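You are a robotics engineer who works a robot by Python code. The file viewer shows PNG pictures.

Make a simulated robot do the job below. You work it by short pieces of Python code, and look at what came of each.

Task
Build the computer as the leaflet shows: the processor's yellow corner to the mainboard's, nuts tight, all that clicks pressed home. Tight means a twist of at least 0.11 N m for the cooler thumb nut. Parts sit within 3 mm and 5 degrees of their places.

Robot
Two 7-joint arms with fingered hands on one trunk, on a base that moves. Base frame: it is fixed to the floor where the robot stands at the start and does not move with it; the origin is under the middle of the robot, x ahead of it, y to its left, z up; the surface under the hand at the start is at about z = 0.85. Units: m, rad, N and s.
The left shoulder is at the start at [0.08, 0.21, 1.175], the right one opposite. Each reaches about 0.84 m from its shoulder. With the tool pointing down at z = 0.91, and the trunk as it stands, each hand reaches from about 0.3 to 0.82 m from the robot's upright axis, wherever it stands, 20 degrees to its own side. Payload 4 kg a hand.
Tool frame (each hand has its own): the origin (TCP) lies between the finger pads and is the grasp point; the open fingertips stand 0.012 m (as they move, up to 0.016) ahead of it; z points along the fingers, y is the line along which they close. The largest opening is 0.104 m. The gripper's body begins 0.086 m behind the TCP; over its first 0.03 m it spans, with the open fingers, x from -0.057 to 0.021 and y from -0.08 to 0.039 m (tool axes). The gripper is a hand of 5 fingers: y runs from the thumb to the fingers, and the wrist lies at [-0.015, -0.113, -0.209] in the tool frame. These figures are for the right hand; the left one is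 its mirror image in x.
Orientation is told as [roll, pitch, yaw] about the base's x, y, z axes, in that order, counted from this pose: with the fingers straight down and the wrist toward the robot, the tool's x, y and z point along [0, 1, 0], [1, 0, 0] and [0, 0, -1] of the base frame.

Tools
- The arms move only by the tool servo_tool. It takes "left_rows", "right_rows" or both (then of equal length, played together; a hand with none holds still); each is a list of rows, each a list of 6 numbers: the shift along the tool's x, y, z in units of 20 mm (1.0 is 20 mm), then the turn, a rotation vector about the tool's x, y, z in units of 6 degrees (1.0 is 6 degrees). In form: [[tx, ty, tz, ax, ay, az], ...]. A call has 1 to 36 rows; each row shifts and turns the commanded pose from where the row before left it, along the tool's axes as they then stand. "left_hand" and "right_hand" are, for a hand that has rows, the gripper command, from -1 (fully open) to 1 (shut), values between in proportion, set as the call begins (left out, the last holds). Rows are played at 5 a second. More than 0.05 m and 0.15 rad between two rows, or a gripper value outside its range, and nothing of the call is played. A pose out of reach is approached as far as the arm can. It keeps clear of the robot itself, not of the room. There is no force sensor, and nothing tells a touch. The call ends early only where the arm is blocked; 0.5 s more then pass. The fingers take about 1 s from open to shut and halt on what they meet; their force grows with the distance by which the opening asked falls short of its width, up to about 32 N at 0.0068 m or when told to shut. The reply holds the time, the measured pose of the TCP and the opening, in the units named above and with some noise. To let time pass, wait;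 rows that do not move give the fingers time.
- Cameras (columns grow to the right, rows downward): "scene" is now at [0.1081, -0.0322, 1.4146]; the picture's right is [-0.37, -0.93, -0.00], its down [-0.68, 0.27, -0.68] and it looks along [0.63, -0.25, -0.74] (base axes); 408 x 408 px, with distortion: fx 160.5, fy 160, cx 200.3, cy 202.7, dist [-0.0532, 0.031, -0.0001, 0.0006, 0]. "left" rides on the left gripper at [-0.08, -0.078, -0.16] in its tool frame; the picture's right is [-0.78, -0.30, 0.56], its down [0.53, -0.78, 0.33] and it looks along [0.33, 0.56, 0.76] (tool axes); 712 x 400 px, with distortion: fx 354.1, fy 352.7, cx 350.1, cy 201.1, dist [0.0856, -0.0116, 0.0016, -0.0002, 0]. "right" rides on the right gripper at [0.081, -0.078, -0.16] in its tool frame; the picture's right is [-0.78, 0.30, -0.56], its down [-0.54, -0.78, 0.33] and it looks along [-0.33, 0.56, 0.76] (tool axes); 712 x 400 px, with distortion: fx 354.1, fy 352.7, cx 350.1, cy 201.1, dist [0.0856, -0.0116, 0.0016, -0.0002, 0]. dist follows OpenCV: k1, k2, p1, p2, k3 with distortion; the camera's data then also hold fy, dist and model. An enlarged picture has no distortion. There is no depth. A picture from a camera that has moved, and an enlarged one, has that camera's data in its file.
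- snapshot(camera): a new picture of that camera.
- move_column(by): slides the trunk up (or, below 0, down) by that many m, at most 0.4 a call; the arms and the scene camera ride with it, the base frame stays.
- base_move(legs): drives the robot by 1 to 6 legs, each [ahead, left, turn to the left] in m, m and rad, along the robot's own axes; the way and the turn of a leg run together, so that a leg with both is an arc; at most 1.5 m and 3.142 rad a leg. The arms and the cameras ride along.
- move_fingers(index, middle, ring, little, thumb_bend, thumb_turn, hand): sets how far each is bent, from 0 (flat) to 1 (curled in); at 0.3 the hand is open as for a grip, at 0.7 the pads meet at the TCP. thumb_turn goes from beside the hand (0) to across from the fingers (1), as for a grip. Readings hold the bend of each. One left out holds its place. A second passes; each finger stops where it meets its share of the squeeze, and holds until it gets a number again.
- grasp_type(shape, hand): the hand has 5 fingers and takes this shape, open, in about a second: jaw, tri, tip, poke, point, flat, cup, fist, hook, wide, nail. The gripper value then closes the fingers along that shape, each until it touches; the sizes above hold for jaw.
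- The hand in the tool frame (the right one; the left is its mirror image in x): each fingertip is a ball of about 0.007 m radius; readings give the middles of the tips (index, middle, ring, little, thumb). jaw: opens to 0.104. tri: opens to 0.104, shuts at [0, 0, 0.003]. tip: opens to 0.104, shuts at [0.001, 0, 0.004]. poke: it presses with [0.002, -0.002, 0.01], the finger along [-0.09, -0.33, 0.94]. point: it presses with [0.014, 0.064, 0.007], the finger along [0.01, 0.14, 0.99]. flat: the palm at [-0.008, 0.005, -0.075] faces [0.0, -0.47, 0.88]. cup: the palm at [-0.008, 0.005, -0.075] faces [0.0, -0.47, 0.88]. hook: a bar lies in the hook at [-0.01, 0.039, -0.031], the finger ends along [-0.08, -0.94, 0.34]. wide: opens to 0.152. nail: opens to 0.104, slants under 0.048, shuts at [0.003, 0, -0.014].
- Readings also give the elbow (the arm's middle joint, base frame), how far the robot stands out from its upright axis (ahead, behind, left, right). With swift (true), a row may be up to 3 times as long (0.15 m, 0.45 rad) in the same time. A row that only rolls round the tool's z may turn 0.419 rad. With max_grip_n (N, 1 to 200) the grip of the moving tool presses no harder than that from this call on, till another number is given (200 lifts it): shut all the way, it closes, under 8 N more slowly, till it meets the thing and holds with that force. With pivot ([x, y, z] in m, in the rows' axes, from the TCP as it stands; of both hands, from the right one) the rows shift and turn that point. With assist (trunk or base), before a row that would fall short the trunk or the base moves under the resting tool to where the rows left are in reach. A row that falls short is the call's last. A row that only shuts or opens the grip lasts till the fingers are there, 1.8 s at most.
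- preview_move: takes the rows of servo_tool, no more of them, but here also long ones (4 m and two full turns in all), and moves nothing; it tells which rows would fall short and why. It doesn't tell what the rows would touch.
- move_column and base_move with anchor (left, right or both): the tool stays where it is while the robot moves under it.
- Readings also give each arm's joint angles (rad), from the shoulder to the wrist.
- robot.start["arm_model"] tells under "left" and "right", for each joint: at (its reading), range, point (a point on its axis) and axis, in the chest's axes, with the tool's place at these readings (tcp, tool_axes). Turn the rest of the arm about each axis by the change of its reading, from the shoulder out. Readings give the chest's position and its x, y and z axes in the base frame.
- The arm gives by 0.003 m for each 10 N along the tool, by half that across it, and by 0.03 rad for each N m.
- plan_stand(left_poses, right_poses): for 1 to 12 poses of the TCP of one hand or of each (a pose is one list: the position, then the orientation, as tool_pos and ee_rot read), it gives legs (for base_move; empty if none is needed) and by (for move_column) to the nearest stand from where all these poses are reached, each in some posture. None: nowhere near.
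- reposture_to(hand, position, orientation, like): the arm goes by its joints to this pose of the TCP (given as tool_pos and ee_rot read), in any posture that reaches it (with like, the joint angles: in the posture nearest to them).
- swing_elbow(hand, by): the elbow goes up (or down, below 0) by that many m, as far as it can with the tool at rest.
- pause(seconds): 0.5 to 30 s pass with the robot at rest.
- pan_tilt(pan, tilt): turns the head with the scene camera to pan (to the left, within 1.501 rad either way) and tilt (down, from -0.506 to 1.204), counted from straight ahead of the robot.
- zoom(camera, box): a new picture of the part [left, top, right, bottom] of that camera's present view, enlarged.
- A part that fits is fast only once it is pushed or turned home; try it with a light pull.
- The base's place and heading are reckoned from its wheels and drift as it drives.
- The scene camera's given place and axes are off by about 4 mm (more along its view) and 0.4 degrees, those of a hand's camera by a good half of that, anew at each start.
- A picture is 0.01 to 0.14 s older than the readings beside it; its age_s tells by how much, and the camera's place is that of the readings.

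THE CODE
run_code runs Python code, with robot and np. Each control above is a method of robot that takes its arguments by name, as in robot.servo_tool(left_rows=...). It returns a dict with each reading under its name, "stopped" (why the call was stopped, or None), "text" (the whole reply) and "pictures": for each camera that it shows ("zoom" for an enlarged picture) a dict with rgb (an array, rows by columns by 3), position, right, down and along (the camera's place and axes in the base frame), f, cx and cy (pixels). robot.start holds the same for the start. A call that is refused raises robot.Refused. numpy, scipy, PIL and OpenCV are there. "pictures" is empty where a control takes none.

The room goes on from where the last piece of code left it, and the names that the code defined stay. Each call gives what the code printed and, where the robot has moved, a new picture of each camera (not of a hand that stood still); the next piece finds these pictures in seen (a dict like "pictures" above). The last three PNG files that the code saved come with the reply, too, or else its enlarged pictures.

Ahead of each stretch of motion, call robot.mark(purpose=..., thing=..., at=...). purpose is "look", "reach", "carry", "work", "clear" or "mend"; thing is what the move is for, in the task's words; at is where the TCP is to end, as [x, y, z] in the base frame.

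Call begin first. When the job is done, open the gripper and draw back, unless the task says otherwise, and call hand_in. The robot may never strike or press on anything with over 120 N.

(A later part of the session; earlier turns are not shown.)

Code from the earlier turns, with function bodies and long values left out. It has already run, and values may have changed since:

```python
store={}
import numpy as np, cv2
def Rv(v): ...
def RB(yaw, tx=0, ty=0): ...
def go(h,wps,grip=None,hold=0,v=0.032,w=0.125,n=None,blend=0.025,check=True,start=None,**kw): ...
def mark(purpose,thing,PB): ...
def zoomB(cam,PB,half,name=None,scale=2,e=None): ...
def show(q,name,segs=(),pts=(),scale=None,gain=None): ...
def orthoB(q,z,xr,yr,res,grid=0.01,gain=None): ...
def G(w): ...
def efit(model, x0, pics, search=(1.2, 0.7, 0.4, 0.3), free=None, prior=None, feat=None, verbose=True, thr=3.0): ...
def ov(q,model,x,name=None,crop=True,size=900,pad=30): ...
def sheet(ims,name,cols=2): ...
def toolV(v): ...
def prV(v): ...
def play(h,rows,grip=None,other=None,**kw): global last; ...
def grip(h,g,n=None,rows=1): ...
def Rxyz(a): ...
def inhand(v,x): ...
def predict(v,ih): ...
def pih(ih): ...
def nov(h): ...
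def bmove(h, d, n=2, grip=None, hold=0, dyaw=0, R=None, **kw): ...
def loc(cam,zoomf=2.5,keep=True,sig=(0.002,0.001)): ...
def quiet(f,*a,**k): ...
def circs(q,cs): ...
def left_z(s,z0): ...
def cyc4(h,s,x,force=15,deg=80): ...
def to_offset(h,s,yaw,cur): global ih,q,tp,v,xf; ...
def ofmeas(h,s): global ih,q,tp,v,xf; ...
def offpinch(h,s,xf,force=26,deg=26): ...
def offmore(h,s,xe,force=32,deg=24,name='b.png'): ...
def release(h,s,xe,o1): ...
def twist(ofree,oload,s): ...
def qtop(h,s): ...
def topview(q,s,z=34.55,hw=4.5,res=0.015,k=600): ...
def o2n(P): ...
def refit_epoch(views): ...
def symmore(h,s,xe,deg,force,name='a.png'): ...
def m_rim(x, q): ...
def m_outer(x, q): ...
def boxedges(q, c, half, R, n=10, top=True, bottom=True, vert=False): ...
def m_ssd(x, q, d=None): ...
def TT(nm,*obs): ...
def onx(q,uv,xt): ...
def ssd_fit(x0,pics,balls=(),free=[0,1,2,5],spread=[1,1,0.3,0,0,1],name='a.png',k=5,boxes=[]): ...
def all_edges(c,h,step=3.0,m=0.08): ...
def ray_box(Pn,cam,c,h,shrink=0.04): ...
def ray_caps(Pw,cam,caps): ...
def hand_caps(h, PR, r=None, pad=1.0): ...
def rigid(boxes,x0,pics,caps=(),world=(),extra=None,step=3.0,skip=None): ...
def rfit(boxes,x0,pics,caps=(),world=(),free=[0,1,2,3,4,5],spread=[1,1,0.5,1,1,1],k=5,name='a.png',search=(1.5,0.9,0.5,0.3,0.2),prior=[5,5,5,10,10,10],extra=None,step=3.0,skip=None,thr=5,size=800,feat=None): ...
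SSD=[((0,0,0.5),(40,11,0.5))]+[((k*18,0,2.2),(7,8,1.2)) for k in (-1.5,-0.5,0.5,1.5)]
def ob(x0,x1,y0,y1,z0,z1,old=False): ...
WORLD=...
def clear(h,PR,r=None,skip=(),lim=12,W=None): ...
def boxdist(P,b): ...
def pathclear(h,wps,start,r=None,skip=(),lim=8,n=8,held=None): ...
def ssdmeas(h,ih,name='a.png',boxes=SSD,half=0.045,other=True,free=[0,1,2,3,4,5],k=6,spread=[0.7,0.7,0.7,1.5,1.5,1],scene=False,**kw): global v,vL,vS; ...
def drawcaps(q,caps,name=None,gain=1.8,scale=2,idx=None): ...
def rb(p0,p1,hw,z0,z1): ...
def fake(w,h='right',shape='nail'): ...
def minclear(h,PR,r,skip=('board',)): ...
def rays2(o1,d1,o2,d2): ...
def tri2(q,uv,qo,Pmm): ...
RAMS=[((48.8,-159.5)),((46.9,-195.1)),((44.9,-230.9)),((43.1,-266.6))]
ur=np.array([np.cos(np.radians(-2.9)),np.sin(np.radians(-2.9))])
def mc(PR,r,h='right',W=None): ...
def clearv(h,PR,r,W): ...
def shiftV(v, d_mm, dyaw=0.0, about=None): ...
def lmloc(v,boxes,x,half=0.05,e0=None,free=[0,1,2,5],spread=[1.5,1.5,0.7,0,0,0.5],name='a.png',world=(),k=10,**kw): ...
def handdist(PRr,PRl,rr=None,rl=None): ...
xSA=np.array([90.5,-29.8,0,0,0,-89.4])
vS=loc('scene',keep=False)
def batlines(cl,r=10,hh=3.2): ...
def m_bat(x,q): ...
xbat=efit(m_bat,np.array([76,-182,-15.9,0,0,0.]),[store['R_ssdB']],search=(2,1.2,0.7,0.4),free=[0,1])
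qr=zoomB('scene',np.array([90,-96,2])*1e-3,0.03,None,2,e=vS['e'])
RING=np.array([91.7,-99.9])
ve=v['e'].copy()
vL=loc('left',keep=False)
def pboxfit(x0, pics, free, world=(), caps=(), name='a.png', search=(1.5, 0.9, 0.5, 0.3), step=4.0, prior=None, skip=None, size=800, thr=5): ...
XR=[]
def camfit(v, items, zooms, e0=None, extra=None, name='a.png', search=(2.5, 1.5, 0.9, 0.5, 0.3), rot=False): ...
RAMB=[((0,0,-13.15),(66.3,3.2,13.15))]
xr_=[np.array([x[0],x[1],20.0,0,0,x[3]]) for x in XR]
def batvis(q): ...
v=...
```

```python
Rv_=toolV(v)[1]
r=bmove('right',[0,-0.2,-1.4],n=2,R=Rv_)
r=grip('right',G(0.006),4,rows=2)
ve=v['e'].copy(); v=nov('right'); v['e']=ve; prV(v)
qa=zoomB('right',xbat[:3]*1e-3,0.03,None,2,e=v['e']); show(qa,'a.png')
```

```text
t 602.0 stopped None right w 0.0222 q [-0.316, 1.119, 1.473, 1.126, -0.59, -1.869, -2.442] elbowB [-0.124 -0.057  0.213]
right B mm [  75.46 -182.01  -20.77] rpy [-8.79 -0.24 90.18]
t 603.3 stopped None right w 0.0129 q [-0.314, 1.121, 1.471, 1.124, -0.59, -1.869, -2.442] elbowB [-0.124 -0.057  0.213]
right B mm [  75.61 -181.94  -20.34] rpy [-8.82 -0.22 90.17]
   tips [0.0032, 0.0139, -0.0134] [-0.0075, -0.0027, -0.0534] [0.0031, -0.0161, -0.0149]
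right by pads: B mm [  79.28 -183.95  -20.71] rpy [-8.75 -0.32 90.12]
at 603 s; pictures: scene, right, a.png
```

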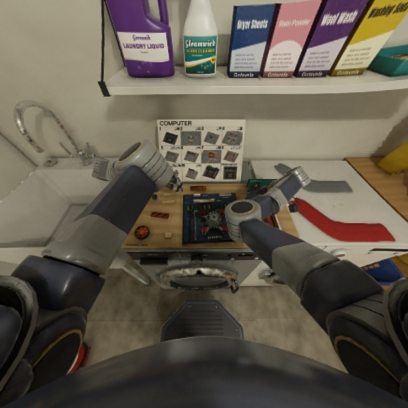

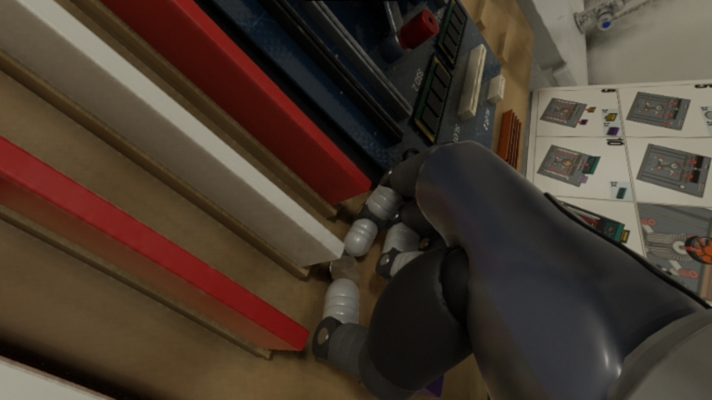

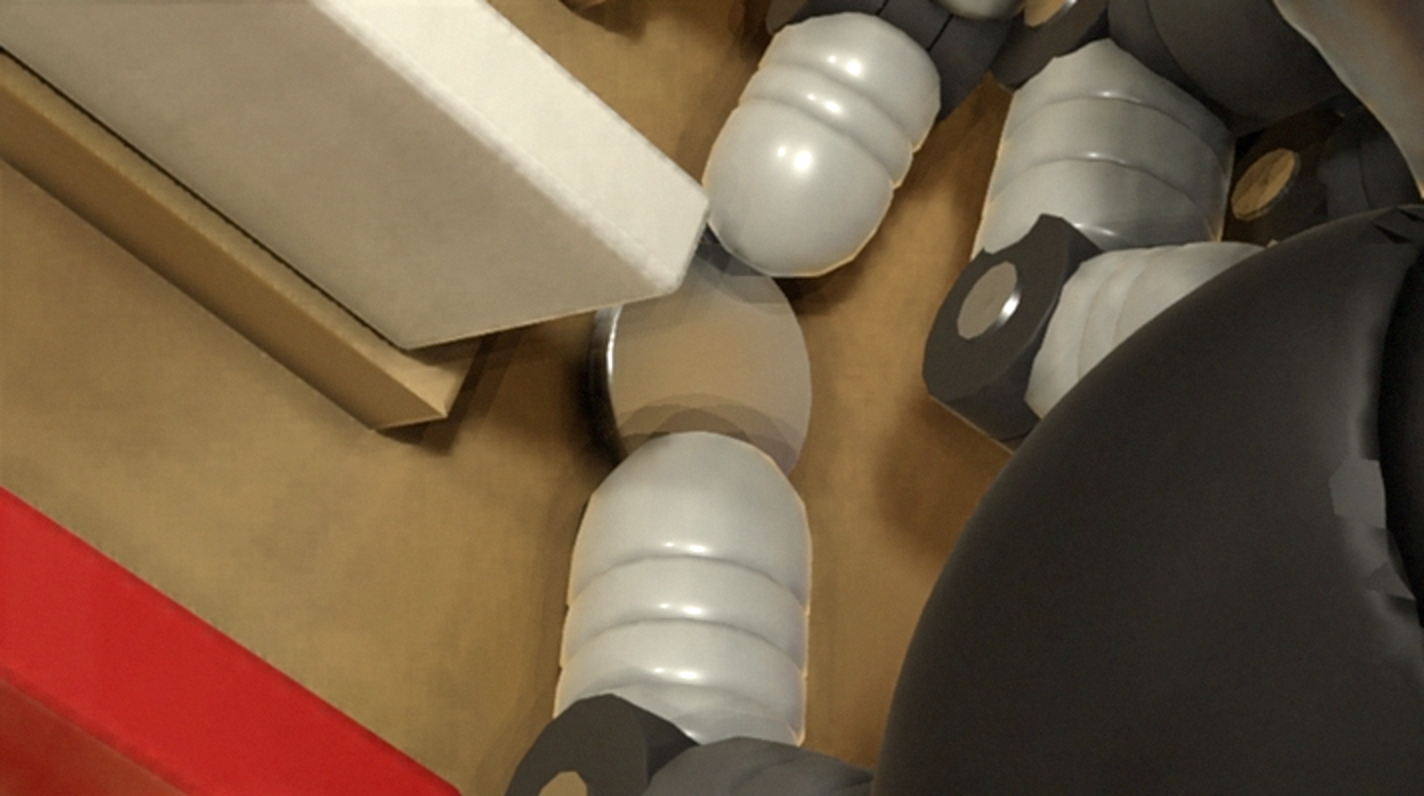

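```python
mark('carry','battery',np.array([79,-183,12])*1e-3)
rows=[list(np.r_[np.array([0,0,z])@Rv_/20,0,0,0]) for z in (3,6,8,8,6,3)]
r=play('right',rows)
print(r['right_fingertips'][0],r['right_fingertips'][4])
v=loc('right',keep=False); prV(v)
ihb=(np.array([3.3,-1,-5.6])*1e-3,toolV(v)[1].T)
def batmeas(ih,name='a.png',free=[0,1,2,3,4],others=('left',)):
    global v,vL,vS
    x0=predict(v,ih); caps=hand_caps('right',toolV(v),pad=0.5); pics=[zoomB('right',x0[:3]*1e-3,0.02,None,2,e=v['e'])]
    for c in others:
        vo=quiet(loc,c,keep=False); pics.append(zoomB(c,x0[:3]*1e-3,0.02,None,2,e=vo['e']))
    vis={}; R=Rxyz(x0[3:6])
    for q in pics:
        cam=q['position']*1e3; ls=[]
        for l in batlines((cam-x0[:3])@R):
            hid=ray_caps(l@R.T+x0[:3],cam,caps)
            if (~hid).sum()>2: ls.append(l[~hid])
        vis[id(q['rgb'])]=ls
    model=lambda x,q:[l@Rxyz(x[3:6]).T+x[:3] for l in vis[id(q['rgb'])]]
    pp=[p for p in pics if vis[id(p['rgb'])]]
    x=efit(model,x0,pp,search=(1.5,0.9,0.5,0.3),free=free,prior=[3,3,1.0,8,8,1],thr=4); ih2=inhand(v,x); pih(ih2)
    sheet([ov(p,model,x,size=600,pad=120) for p in pp],name); batmeas.pics=pics
    return x,ih2
xt,ihb2=batmeas(ihb)
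```

```text
t 605.0 stopped None right w 0.0128 q [-0.333, 1.173, 1.454, 1.183, -0.627, -1.934, -2.429] elbowB [-0.119 -0.051  0.228]
right B mm [  75.8  -179.66   13.43] rpy [-8.94 -0.1  90.34]
[0.0032, 0.0139, -0.0134] [0.0022, -0.0162, -0.0143]
right pads 6 rms 2.68 e [ 0.26  0.12  4.25 -0.37  3.43  1.14]
right by pads: B mm [  77.93 -181.76   11.44] rpy [-8.81 -0.22 90.17]
fit [  74.84 -182.4    15.46   -0.18    2.18    0.  ] sd [0.05 0.06 0.06 0.42 0.26] n 44 inl 36
in hand mm [ 2.44 -0.61 -4.45] rot [ -0.42  10.99 -90.18]
at 605 s; pictures: scene, right, a.png
```

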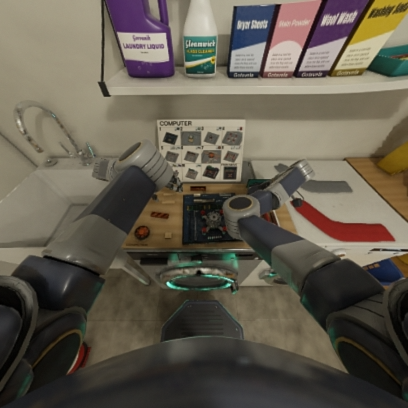

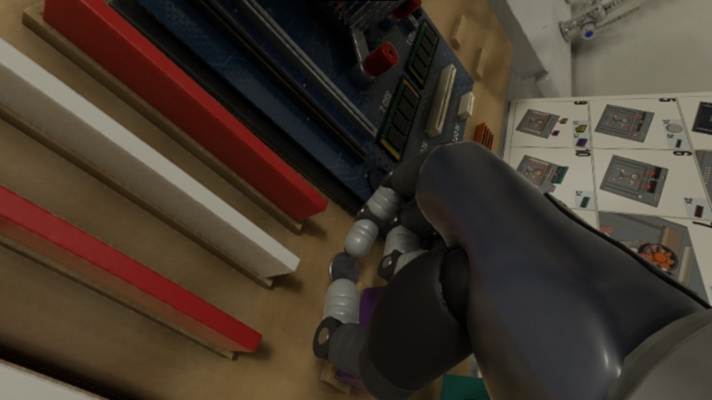

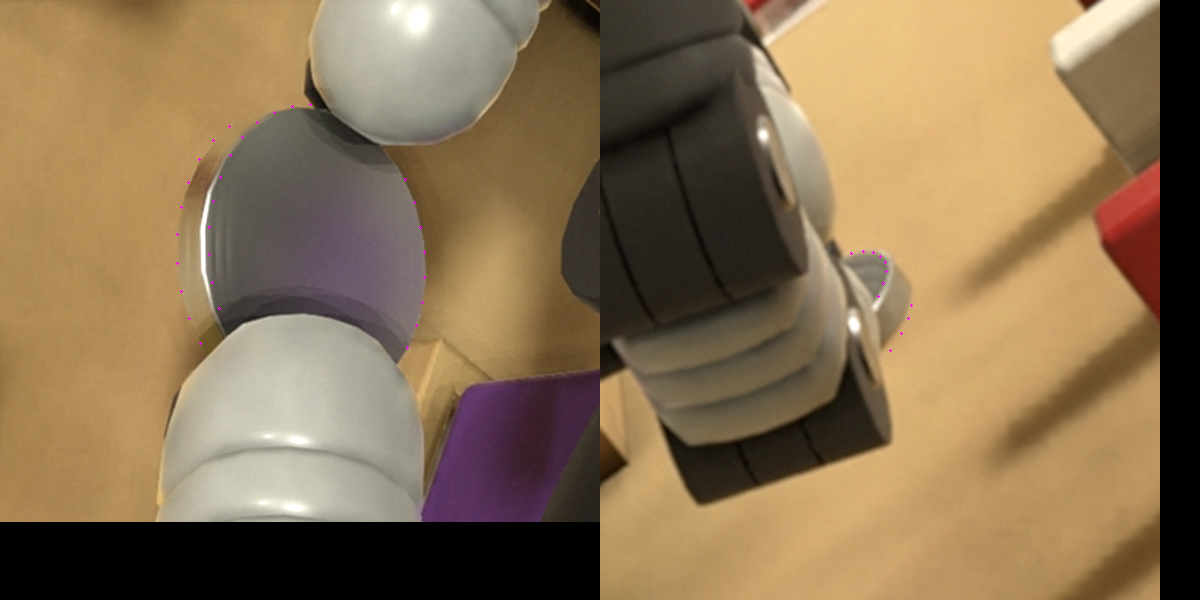

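```python
ihb=(np.array([2.9,-0.8,-5.1])*1e-3,ihb2[1])
st=(toolV(v)[0]+np.array([1.2,-0.5,1.5])*1e-3,toolV(v)[1])
Rt=RB(90)@Rv(np.radians([0,-9.5,0])); Pt=np.r_[RING,7]*1e-3-Rt@ihb[0]
wps=[(Pt+[0,-0.012,0.016],Rt),(Pt,Rt)]
pathclear('right',wps,st,lim=6)
mark('carry','battery',Pt)
r=go('right',wps,start=st,v=0.016,blend=0.012)
print(r['right_fingertips'][0],r['right_fingertips'][4])
v=loc('right',keep=False); prV(v)
xt,ihb2=batmeas(ihb,others=('left','scene'))
qa=batmeas.pics[0]; show(zoomB('right',np.r_[RING,3]*1e-3,0.025,None,2,e=v['e']),'b.png',gain=2)
```

```text
t 607.0 stopped None right w 0.0128 q [-0.534, 1.169, 1.499, 1.197, -0.586, -1.803, -2.299] elbowB [-0.141  0.003  0.228]
right B mm [ 92.8  -97.81   0.41] rpy [-9.23  0.12 90.01]
[0.0032, 0.0139, -0.0134] [0.0022, -0.0162, -0.0143]
right pads 14 rms 0.86 e [-1.72  3.86  0.72  0.41  1.97 -0.24]
right by pads: B mm [ 94.76 -99.42   0.82] rpy [-9.41  0.04 89.86]
fit [  91.38 -100.29    5.02   -1.28   -0.39   -0.32] sd [0.04 0.04 0.04 0.46 0.29] n 53 inl 33
in hand mm [ 2.65 -0.88 -4.7 ] rot [ -1.27   9.02 -90.19]
at 607 s; pictures: scene, right, a.png, b.png
```

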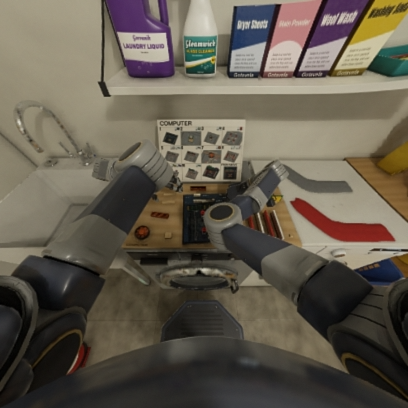

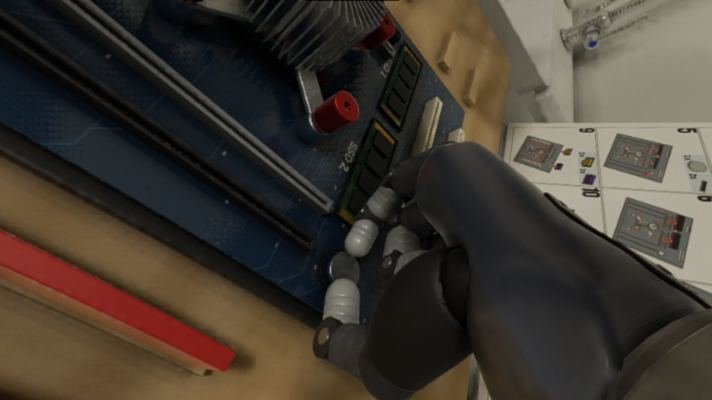

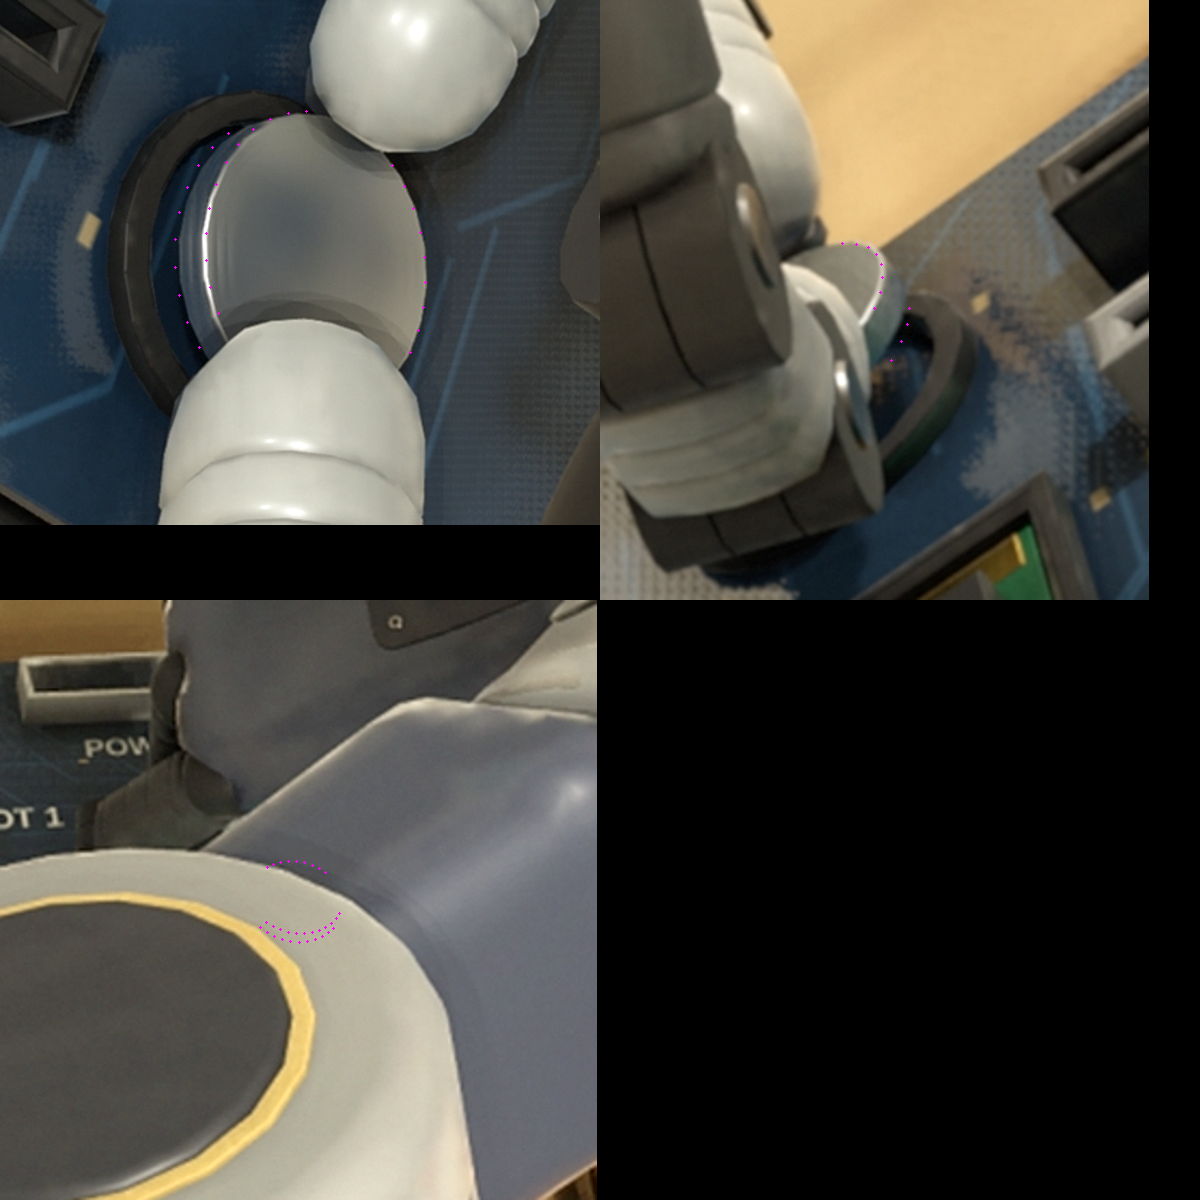

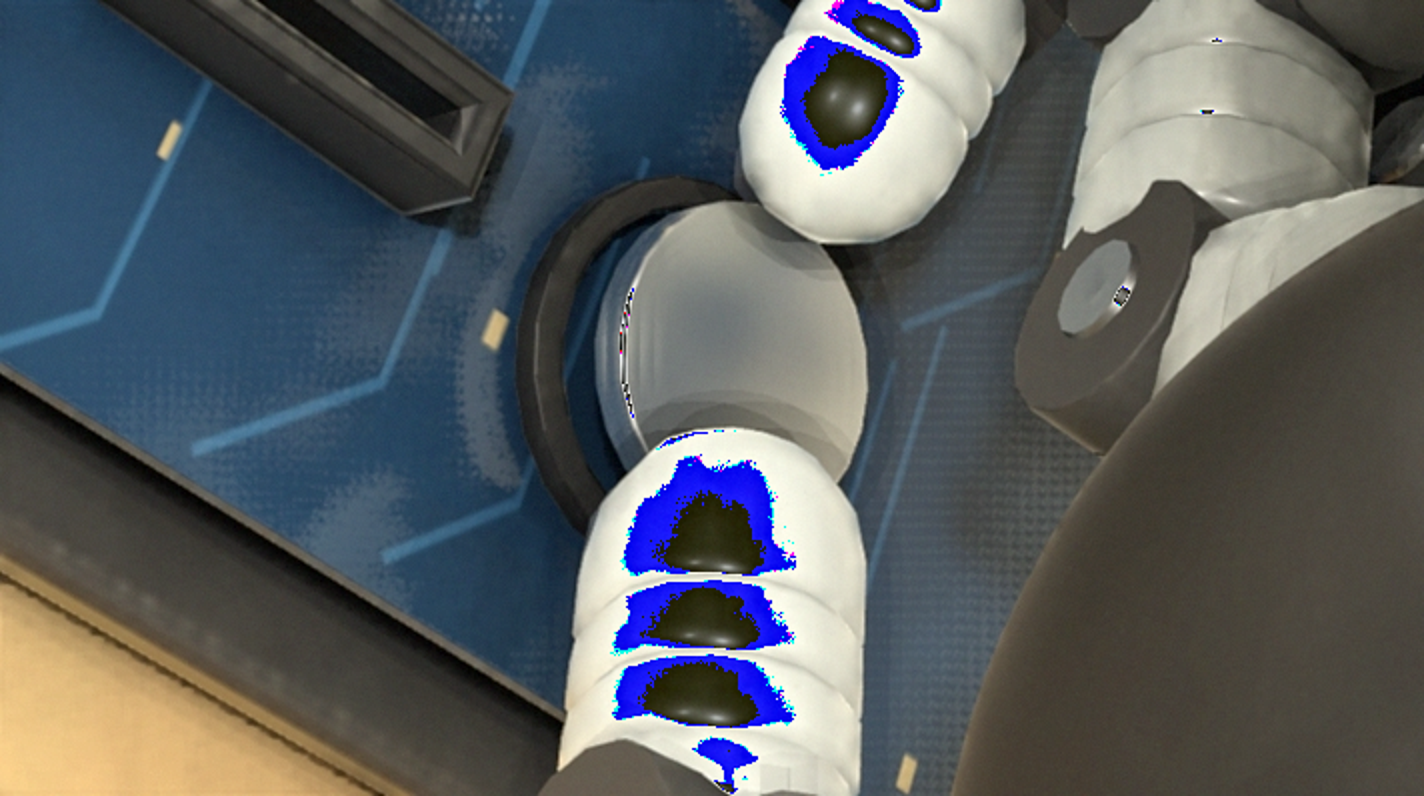

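```python
caps=hand_caps('right',toolV(v),pad=0.8)+[(xt[:3]+[0,0,1.6]+8.6*np.array([np.cos(a),np.sin(a),0]),xt[:3]+[0,0,1.6]-8.6*np.array([np.cos(a),np.sin(a),0]),2.4) for a in np.linspace(0,np.pi,12)]
t=np.linspace(0,2*np.pi,61)[:-1]; cs=np.c_[np.cos(t),np.sin(t),0*t]; visr={}
pp=batmeas.pics[:2]+[qr]
for q in pp:
    cam=q['position']*1e3; u=cam[:2]-RING; u/=np.linalg.norm(u); near=cs[:,:2]@u; L=[]
    for k_,(rr,z,m) in enumerate([(12.4,2,near<-0.2),(12.4,0,near>0.3),(10.4,2,near>0.2),(10.4,0,near<-0.3)]):
        Pw=np.r_[RING,z]+rr*cs; ok=m&(~ray_caps(Pw,cam,caps) if q is not qr else True); L.append(ok)
    visr[id(q['rgb'])]=L
def m_ring(x,q):
    out=[]
    for ok,(rr,z) in zip(visr[id(q['rgb'])],[(x[3],x[2]),(x[3],0),(x[4],x[2]),(x[4],0)]):
        idx=np.where(ok)[0]
        for g in np.split(idx,np.where(np.diff(idx)>1)[0]+1):
            if len(g)>1: out.append(np.array([x[0],x[1],z])+rr*cs[g])
    return out
xring=efit(m_ring,np.array([91.7,-99.9,2,12.4,10.4]),pp,search=(0.8,0.5,0.3),thr=2)
sheet([ov(p,m_ring,xring,size=560,pad=40) for p in pp],'a.png',cols=3)
```

```text
fit [ 92.   -99.78   1.65  12.5   10.13] sd [0.03 0.02 0.06 0.03 0.04] n 169 inl 143
at 607 s; pictures: a.png
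```

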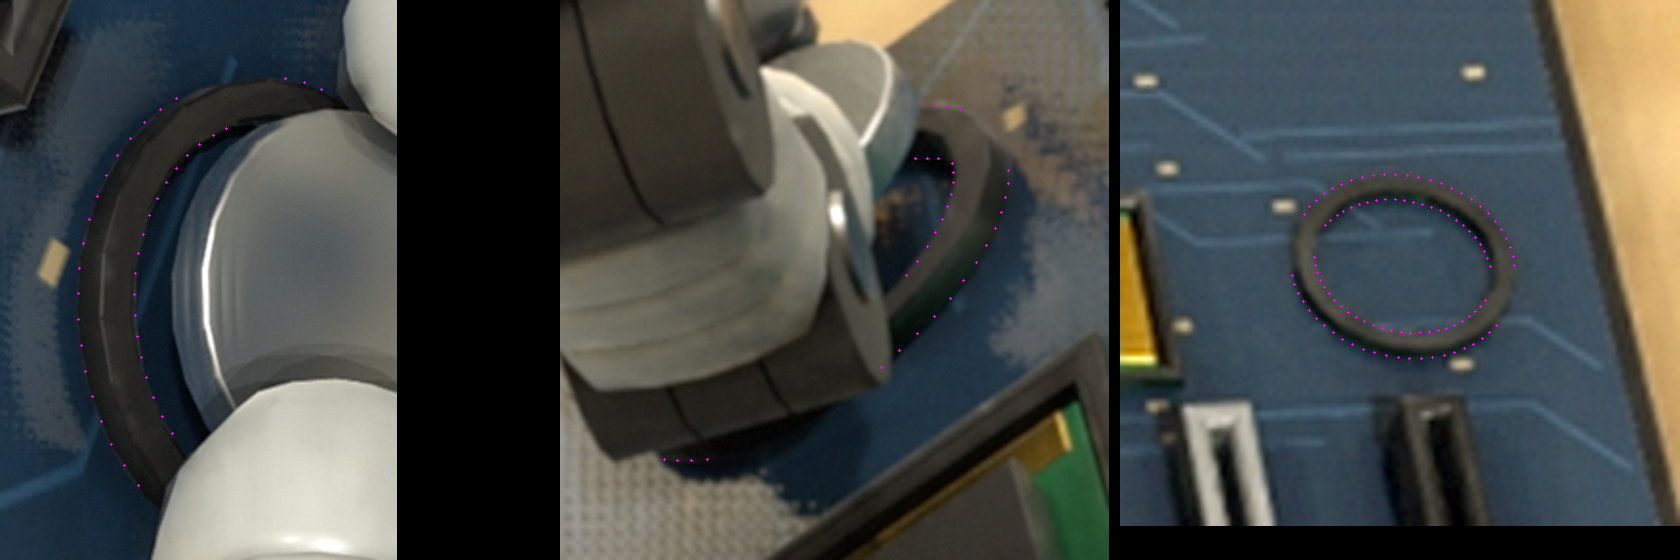

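```python
RING=np.array([91.95,-99.8]); Rv_=toolV(v)[1]; P0=toolV(v)[0]
r=go('right',[(P0+np.array([0.55,0.5,-1.5])*1e-3,Rv_),(P0+np.array([0.55,0.5,-4.3])*1e-3,Rv_)],start=toolV(v),n=4,blend=0.001)
print(r['right_fingertips'][0],r['right_fingertips'][4])
v=loc('right',keep=False); prV(v)
xt,ihb3=batmeas(ihb2)
```

```text
t 608.7 stopped None right w 0.0128 q [-0.531, 1.162, 1.501, 1.189, -0.581, -1.796, -2.3] elbowB [-0.146 -0.002  0.229]
right B mm [ 93.75 -97.31  -2.07] rpy [-9.33  0.15 89.95]
[0.0032, 0.0139, -0.0134] [0.0022, -0.0162, -0.0143]
right pads 12 rms 0.77 e [ 0.55  0.2   1.13 -0.3   2.8   0.08]
right by pads: B mm [ 95.16 -99.43  -3.  ] rpy [-9.29  0.1  89.93]
fit [  91.68 -100.45    1.36    0.74    0.08   -0.25] sd [0.03 0.04 0.04 0.35 0.18] n 43 inl 35
in hand mm [ 2.73 -1.03 -4.86] rot [  0.81   9.37 -90.18]
at 609 s; pictures: scene, right, a.png
```

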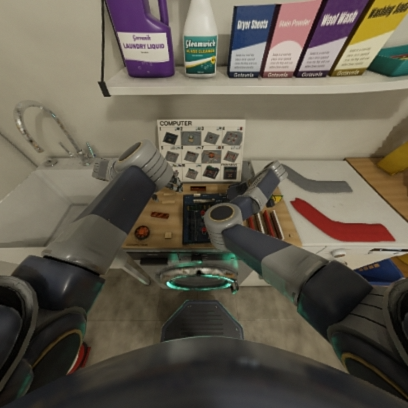

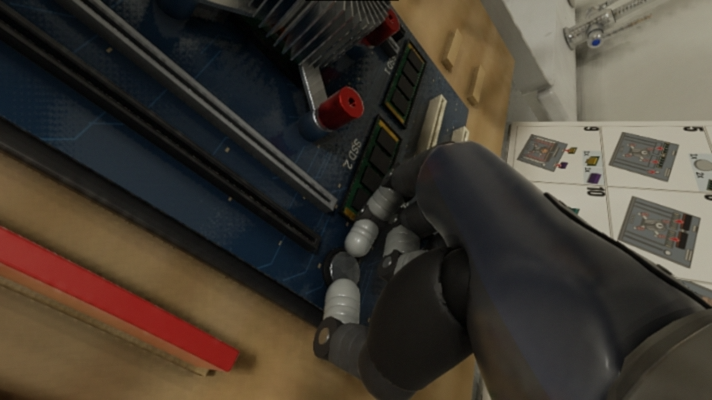

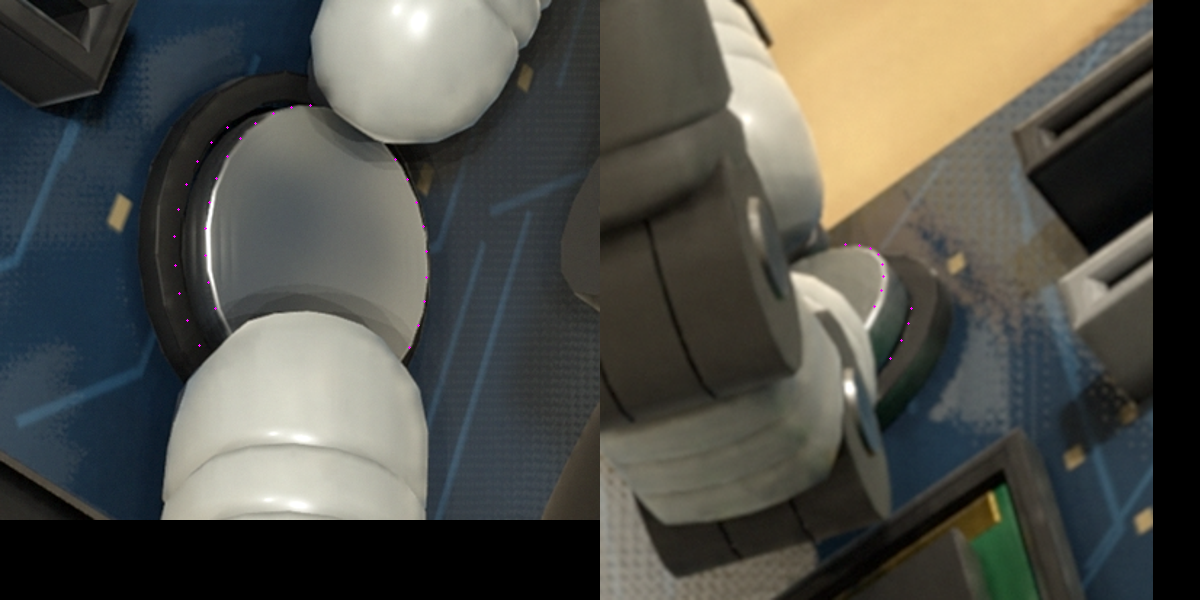

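```python
r=bmove('right',[0.1,0.6,-0.8],n=2,R=Rv_)
r=play('right',[[0]*6,[0]*6]+[list(np.r_[np.array([0,0,z])@Rv_/20,0,0,0]) for z in (2,2.5,1)],G(0.019))
v=loc('right',keep=False); prV(v)
xt,_=batmeas(inhand(v,[92,-99.8,0.3,0,0,0]))
```

```text
t 609.4 stopped None right w 0.013 q [-0.531, 1.162, 1.501, 1.189, -0.581, -1.792, -2.3] elbowB [-0.141 -0.     0.23 ]
right B mm [ 93.84 -97.27  -2.27] rpy [-9.36  0.2  89.89]
t 611.2 stopped None right w 0.0195 q [-0.534, 1.168, 1.496, 1.196, -0.581, -1.801, -2.295] elbowB [-0.144  0.     0.229]
right B mm [ 94.05 -96.43  -0.39] rpy [-9.34  0.19 89.94]
right pads 15 rms 0.89 e [ 0.33  0.01  0.84  0.79  2.33 -1.37]
right by pads: B mm [ 95.27 -98.72   0.53] rpy [-9.31  0.15 89.92]
fit [  91.91 -100.34    1.1     0.01    0.43    0.  ] sd [0.03 0.03 0.04 0.21 0.18] n 55 inl 43
in hand mm [ 3.22 -1.63 -1.1 ] rot [  0.18   9.73 -89.91]
at 611 s; pictures: scene, right, a.png
```

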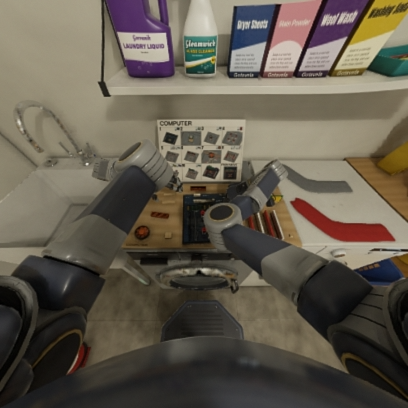

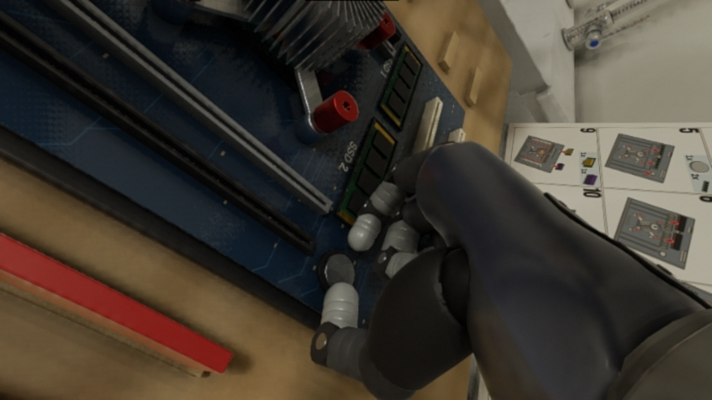

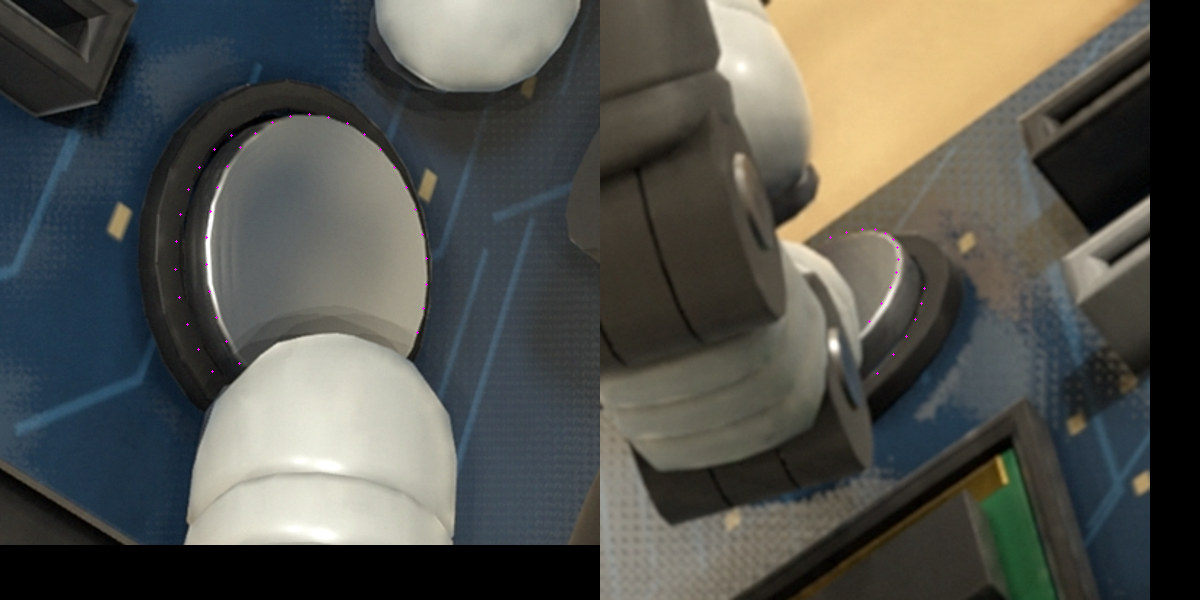

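```python
mark('work','battery',np.array([95,-100,-4])*1e-3)
Rv_=toolV(v)[1]; z0=toolV(v)[0][2]*1e3
rows=[list(np.r_[np.array(d)@Rv_/20,0,0,0]) for d in ([0,-0.4,0],[0,-0.4,-0.5],[0,0,-2],[0,0,-2.5],[0,0,-2.5],[0,0,-2.5],[0,0,-1.5])]
r=play('right',rows,G(0.002),max_grip_n=25)
print(r['right_fingertips'][0],r['right_fingertips'][4])
v=loc('right',keep=False); prV(v); print('commanded z',z0-11.5)
show(zoomB('right',np.r_[RING,3]*1e-3,0.025,None,2,e=v['e']),'b.png',gain=1.6)
vL=loc('left',keep=False); show(zoomB('left',np.r_[RING,3]*1e-3,0.025,None,2,e=vL['e']),'c.png',gain=1.6)
```

```text
t 613.9 stopped None right w 0.0001 q [-0.525, 1.171, 1.517, 1.178, -0.593, -1.785, -2.307] elbowB [-0.14  -0.003  0.231]
right B mm [ 93.31 -97.15  -4.57] rpy [-9.4  -0.03 90.08]
[0.0039, 0.0031, -0.0153] [0.0022, -0.006, -0.0157]
right pads 12 rms 0.70 e [-0.62  1.81  1.57  1.2   2.17 -0.3 ]
right by pads: B mm [ 95.5  -98.65  -3.9 ] rpy [-9.44 -0.11 89.97]
commanded z -10.969887796129969
left pads 18 rms 0.74 e [-0.16  0.31  0.65 -0.71  1.07  0.97]
at 614 s; pictures: scene, right, b.png, c.png
```

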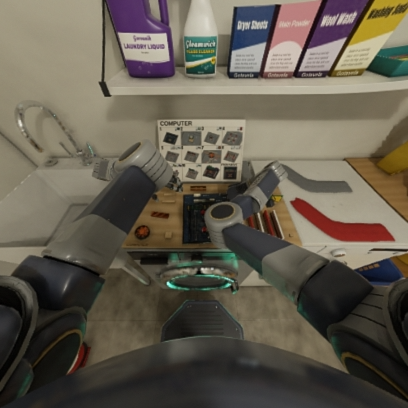

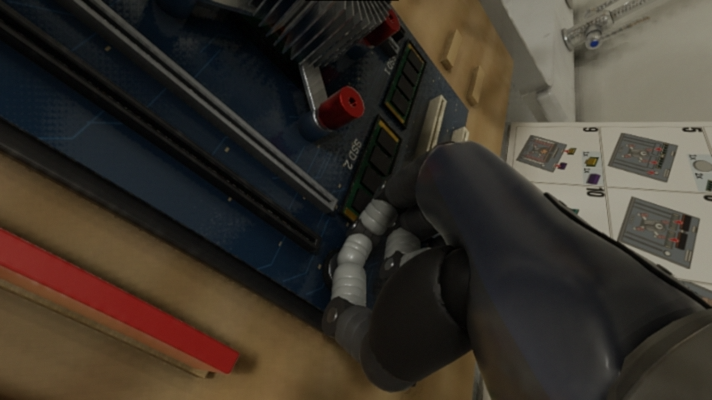

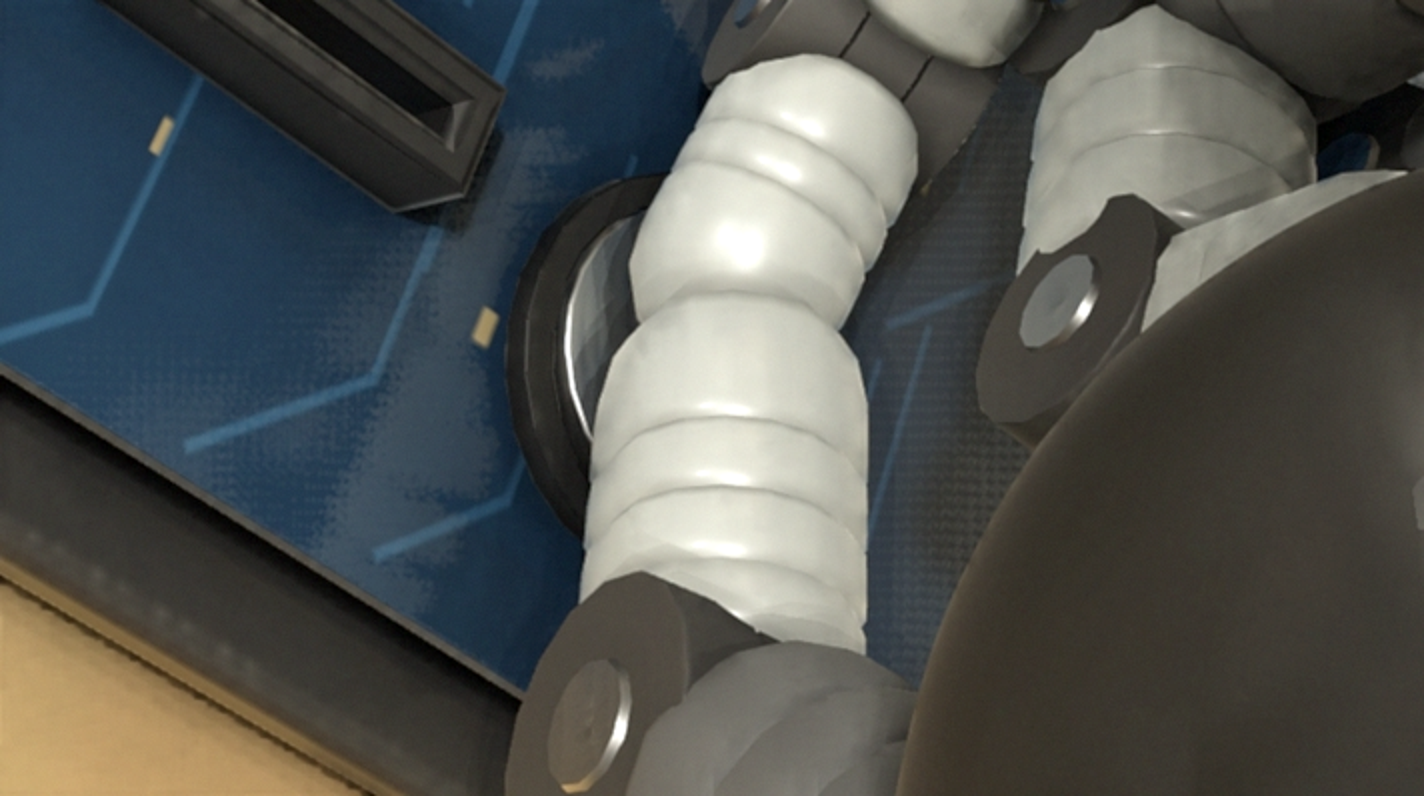

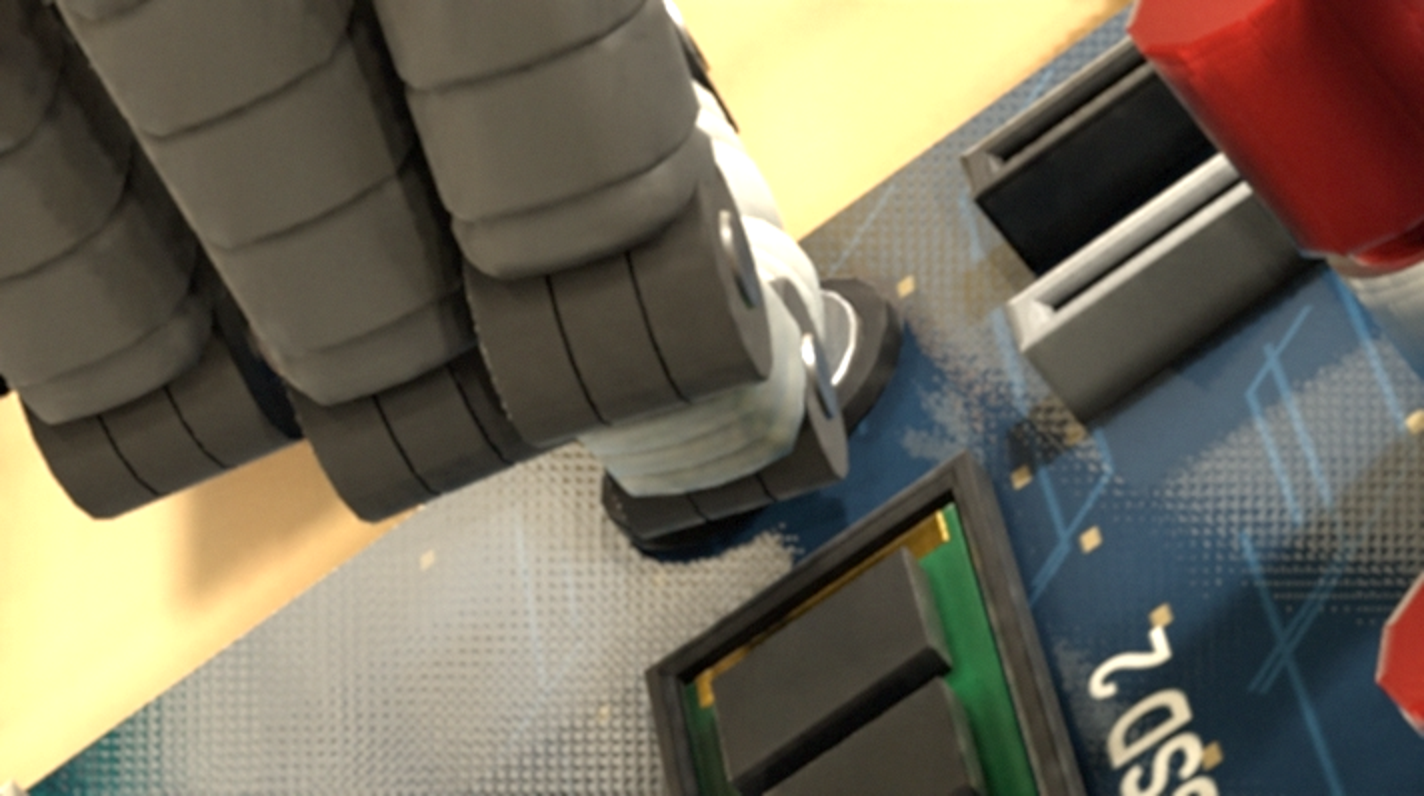

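```python
vS=loc('scene',keep=False)
qH2=zoomB('scene',np.array([215,47,-10])*1e-3,0.045,None,2,e=vS['e']); qH1=zoomB('scene',np.array([60,232,-10])*1e-3,0.045,None,2,e=vS['e'])
show(store['R_H2'],'a.png',gain=1.6); show(store['R_H1'],'b.png',gain=1.6)
sheet([orthoB(qH2,-0.005,(0.19,0.24),(-0.005,0.1),0.000125,grid=0.005,gain=1.5),orthoB(qH1,-0.005,(0.035,0.085),(0.18,0.285),0.000125,grid=0.005,gain=1.5)],'c.png',cols=1)
```

```text
scene pads 18 rms 0.30 e [ 0.6  -0.1   0.67 -0.03 -0.68  1.11]
at 614 s; pictures: a.png, b.png, c.png
```

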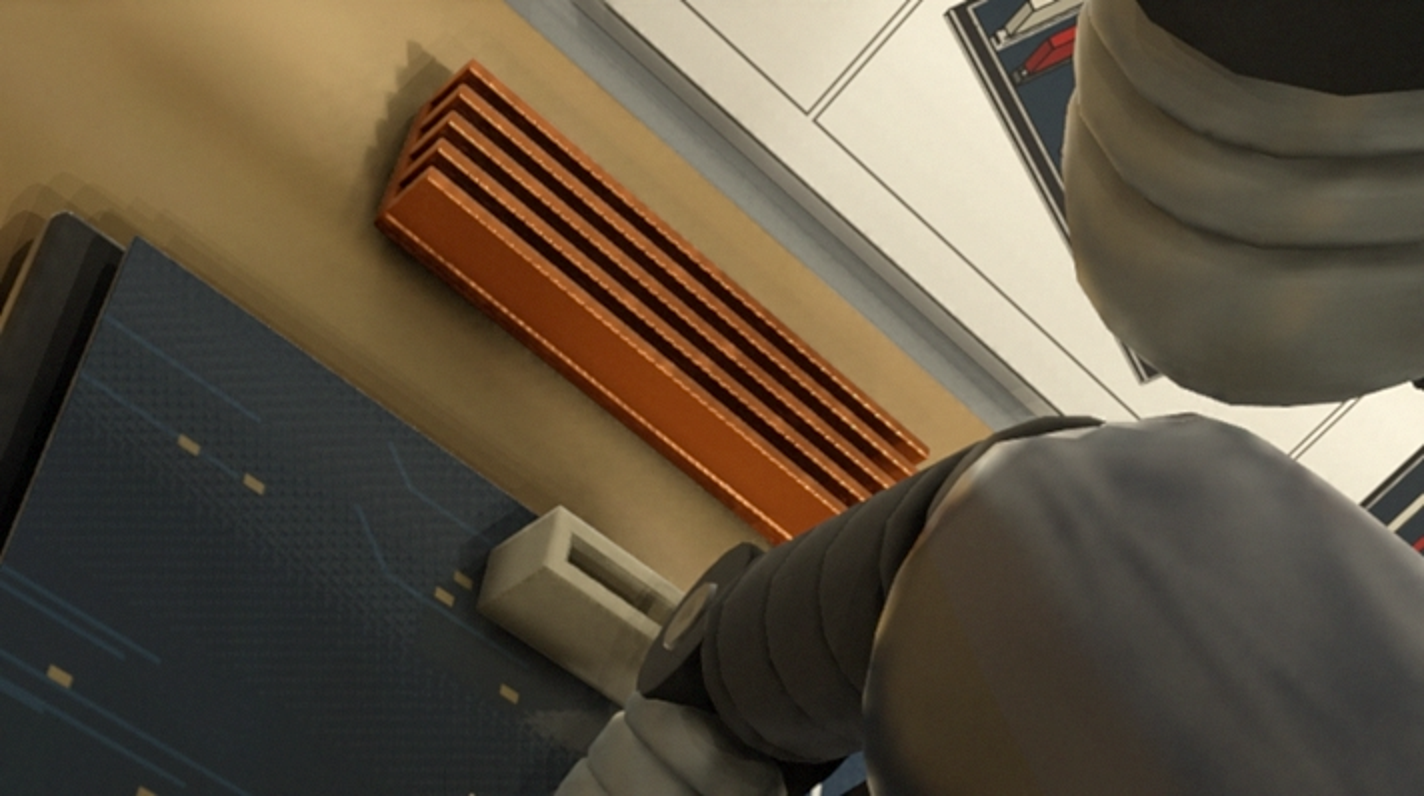

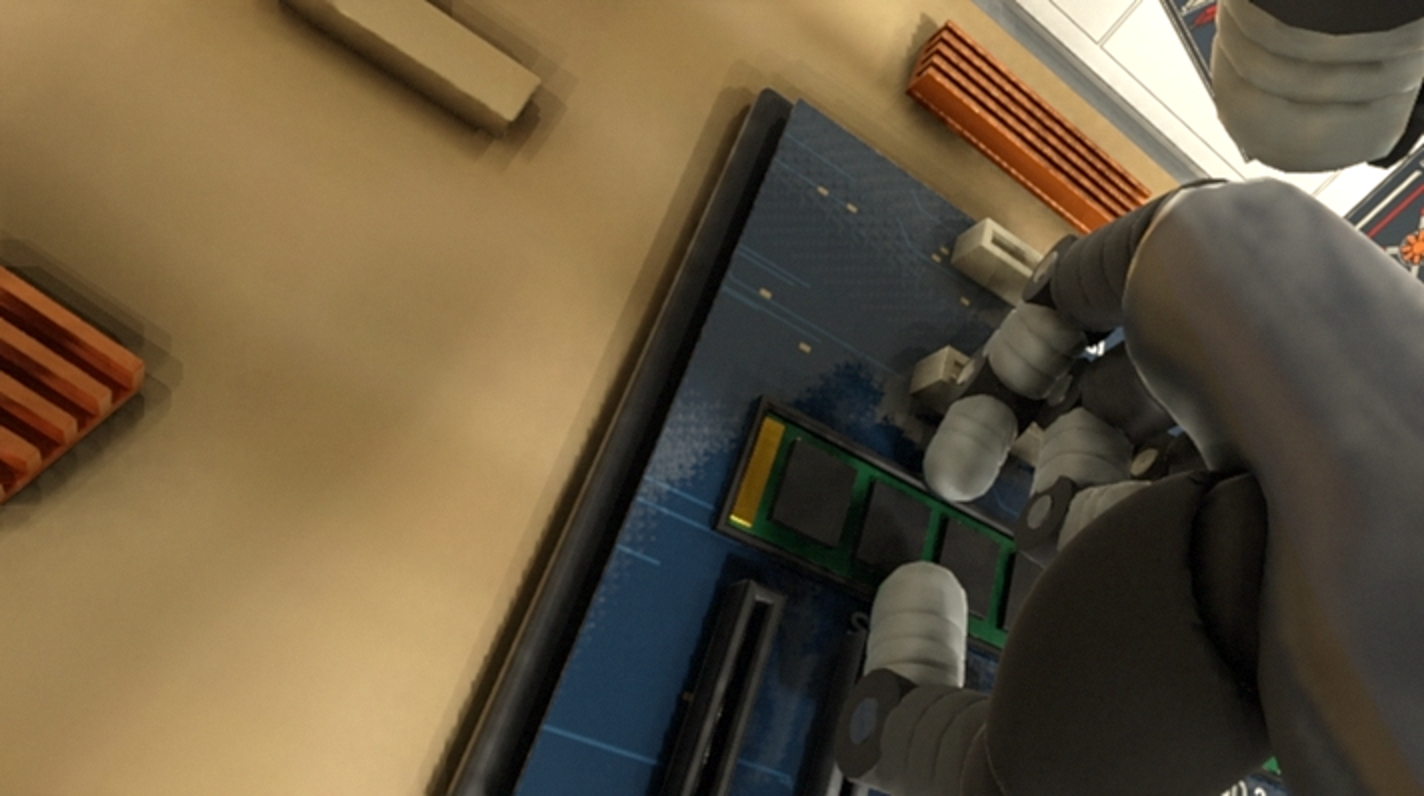

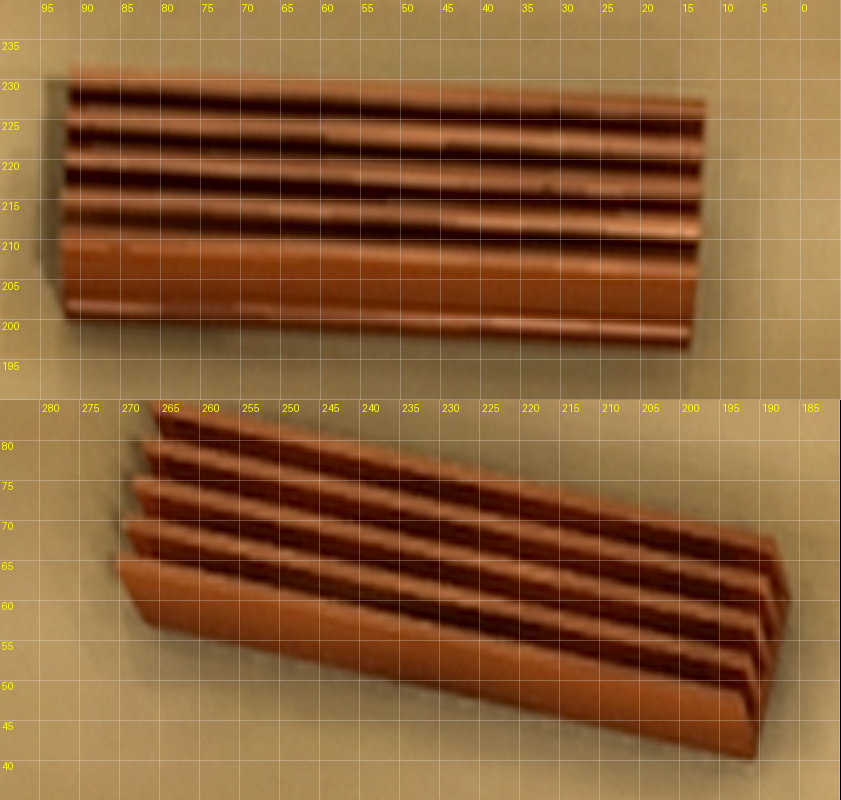

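```python
def hsboxes(H=10.5,b=2.0,t=1.6,W=22,inset=0.4):
    ys=np.linspace(-W/2+inset+t/2,W/2-inset-t/2,5)
    return [((0,0,b/2),(40,W/2,b/2))]+[((0,y,(H+b)/2),(40,t/2,(H-b)/2)) for y in ys]
capsH=[(np.array([130,72,40.]),np.array([120,72,80.]),14),(np.array([127,72,20.]),np.array([135,72,40.]),10)]
for H in (10,11,12):
    x=rfit(hsboxes(H),[218.3,52.5,-15.9,0,0,-92.7],[store['R_H2'],qH2],capsH,free=[0,1,5],spread=[0.7,0.7,0,0,0,0.3],k=4,name='a.png' if H==11 else None,search=(1.0,0.6,0.4),step=5)
x=pboxfit(np.array([218.3,52.5,-5,-92.7,80,21.5,11]),[store['R_H2'],qH2],free=[0,1,2,3,4,5,6],caps=capsH,name='b.png',search=(1,0.6,0.4))
```

```text
fit [219.16  51.78 -15.9    0.     0.   -93.01] sd [0.03 0.03 0.07] inl 322 of 412
fit [218.8   51.92 -15.9    0.     0.   -92.92] sd [0.02 0.03 0.06] inl 292 of 414
fit [217.47  52.37 -15.9    0.     0.   -93.  ] sd [0.03 0.03 0.08] inl 279 of 398
fit [217.17  52.27  -4.78 -92.97  79.91  19.93  10.25] sd [0.22 0.08 0.19 0.08 0.13 0.06 0.06] n 126 inl 122
at 614 s; pictures: a.png, b.png
```

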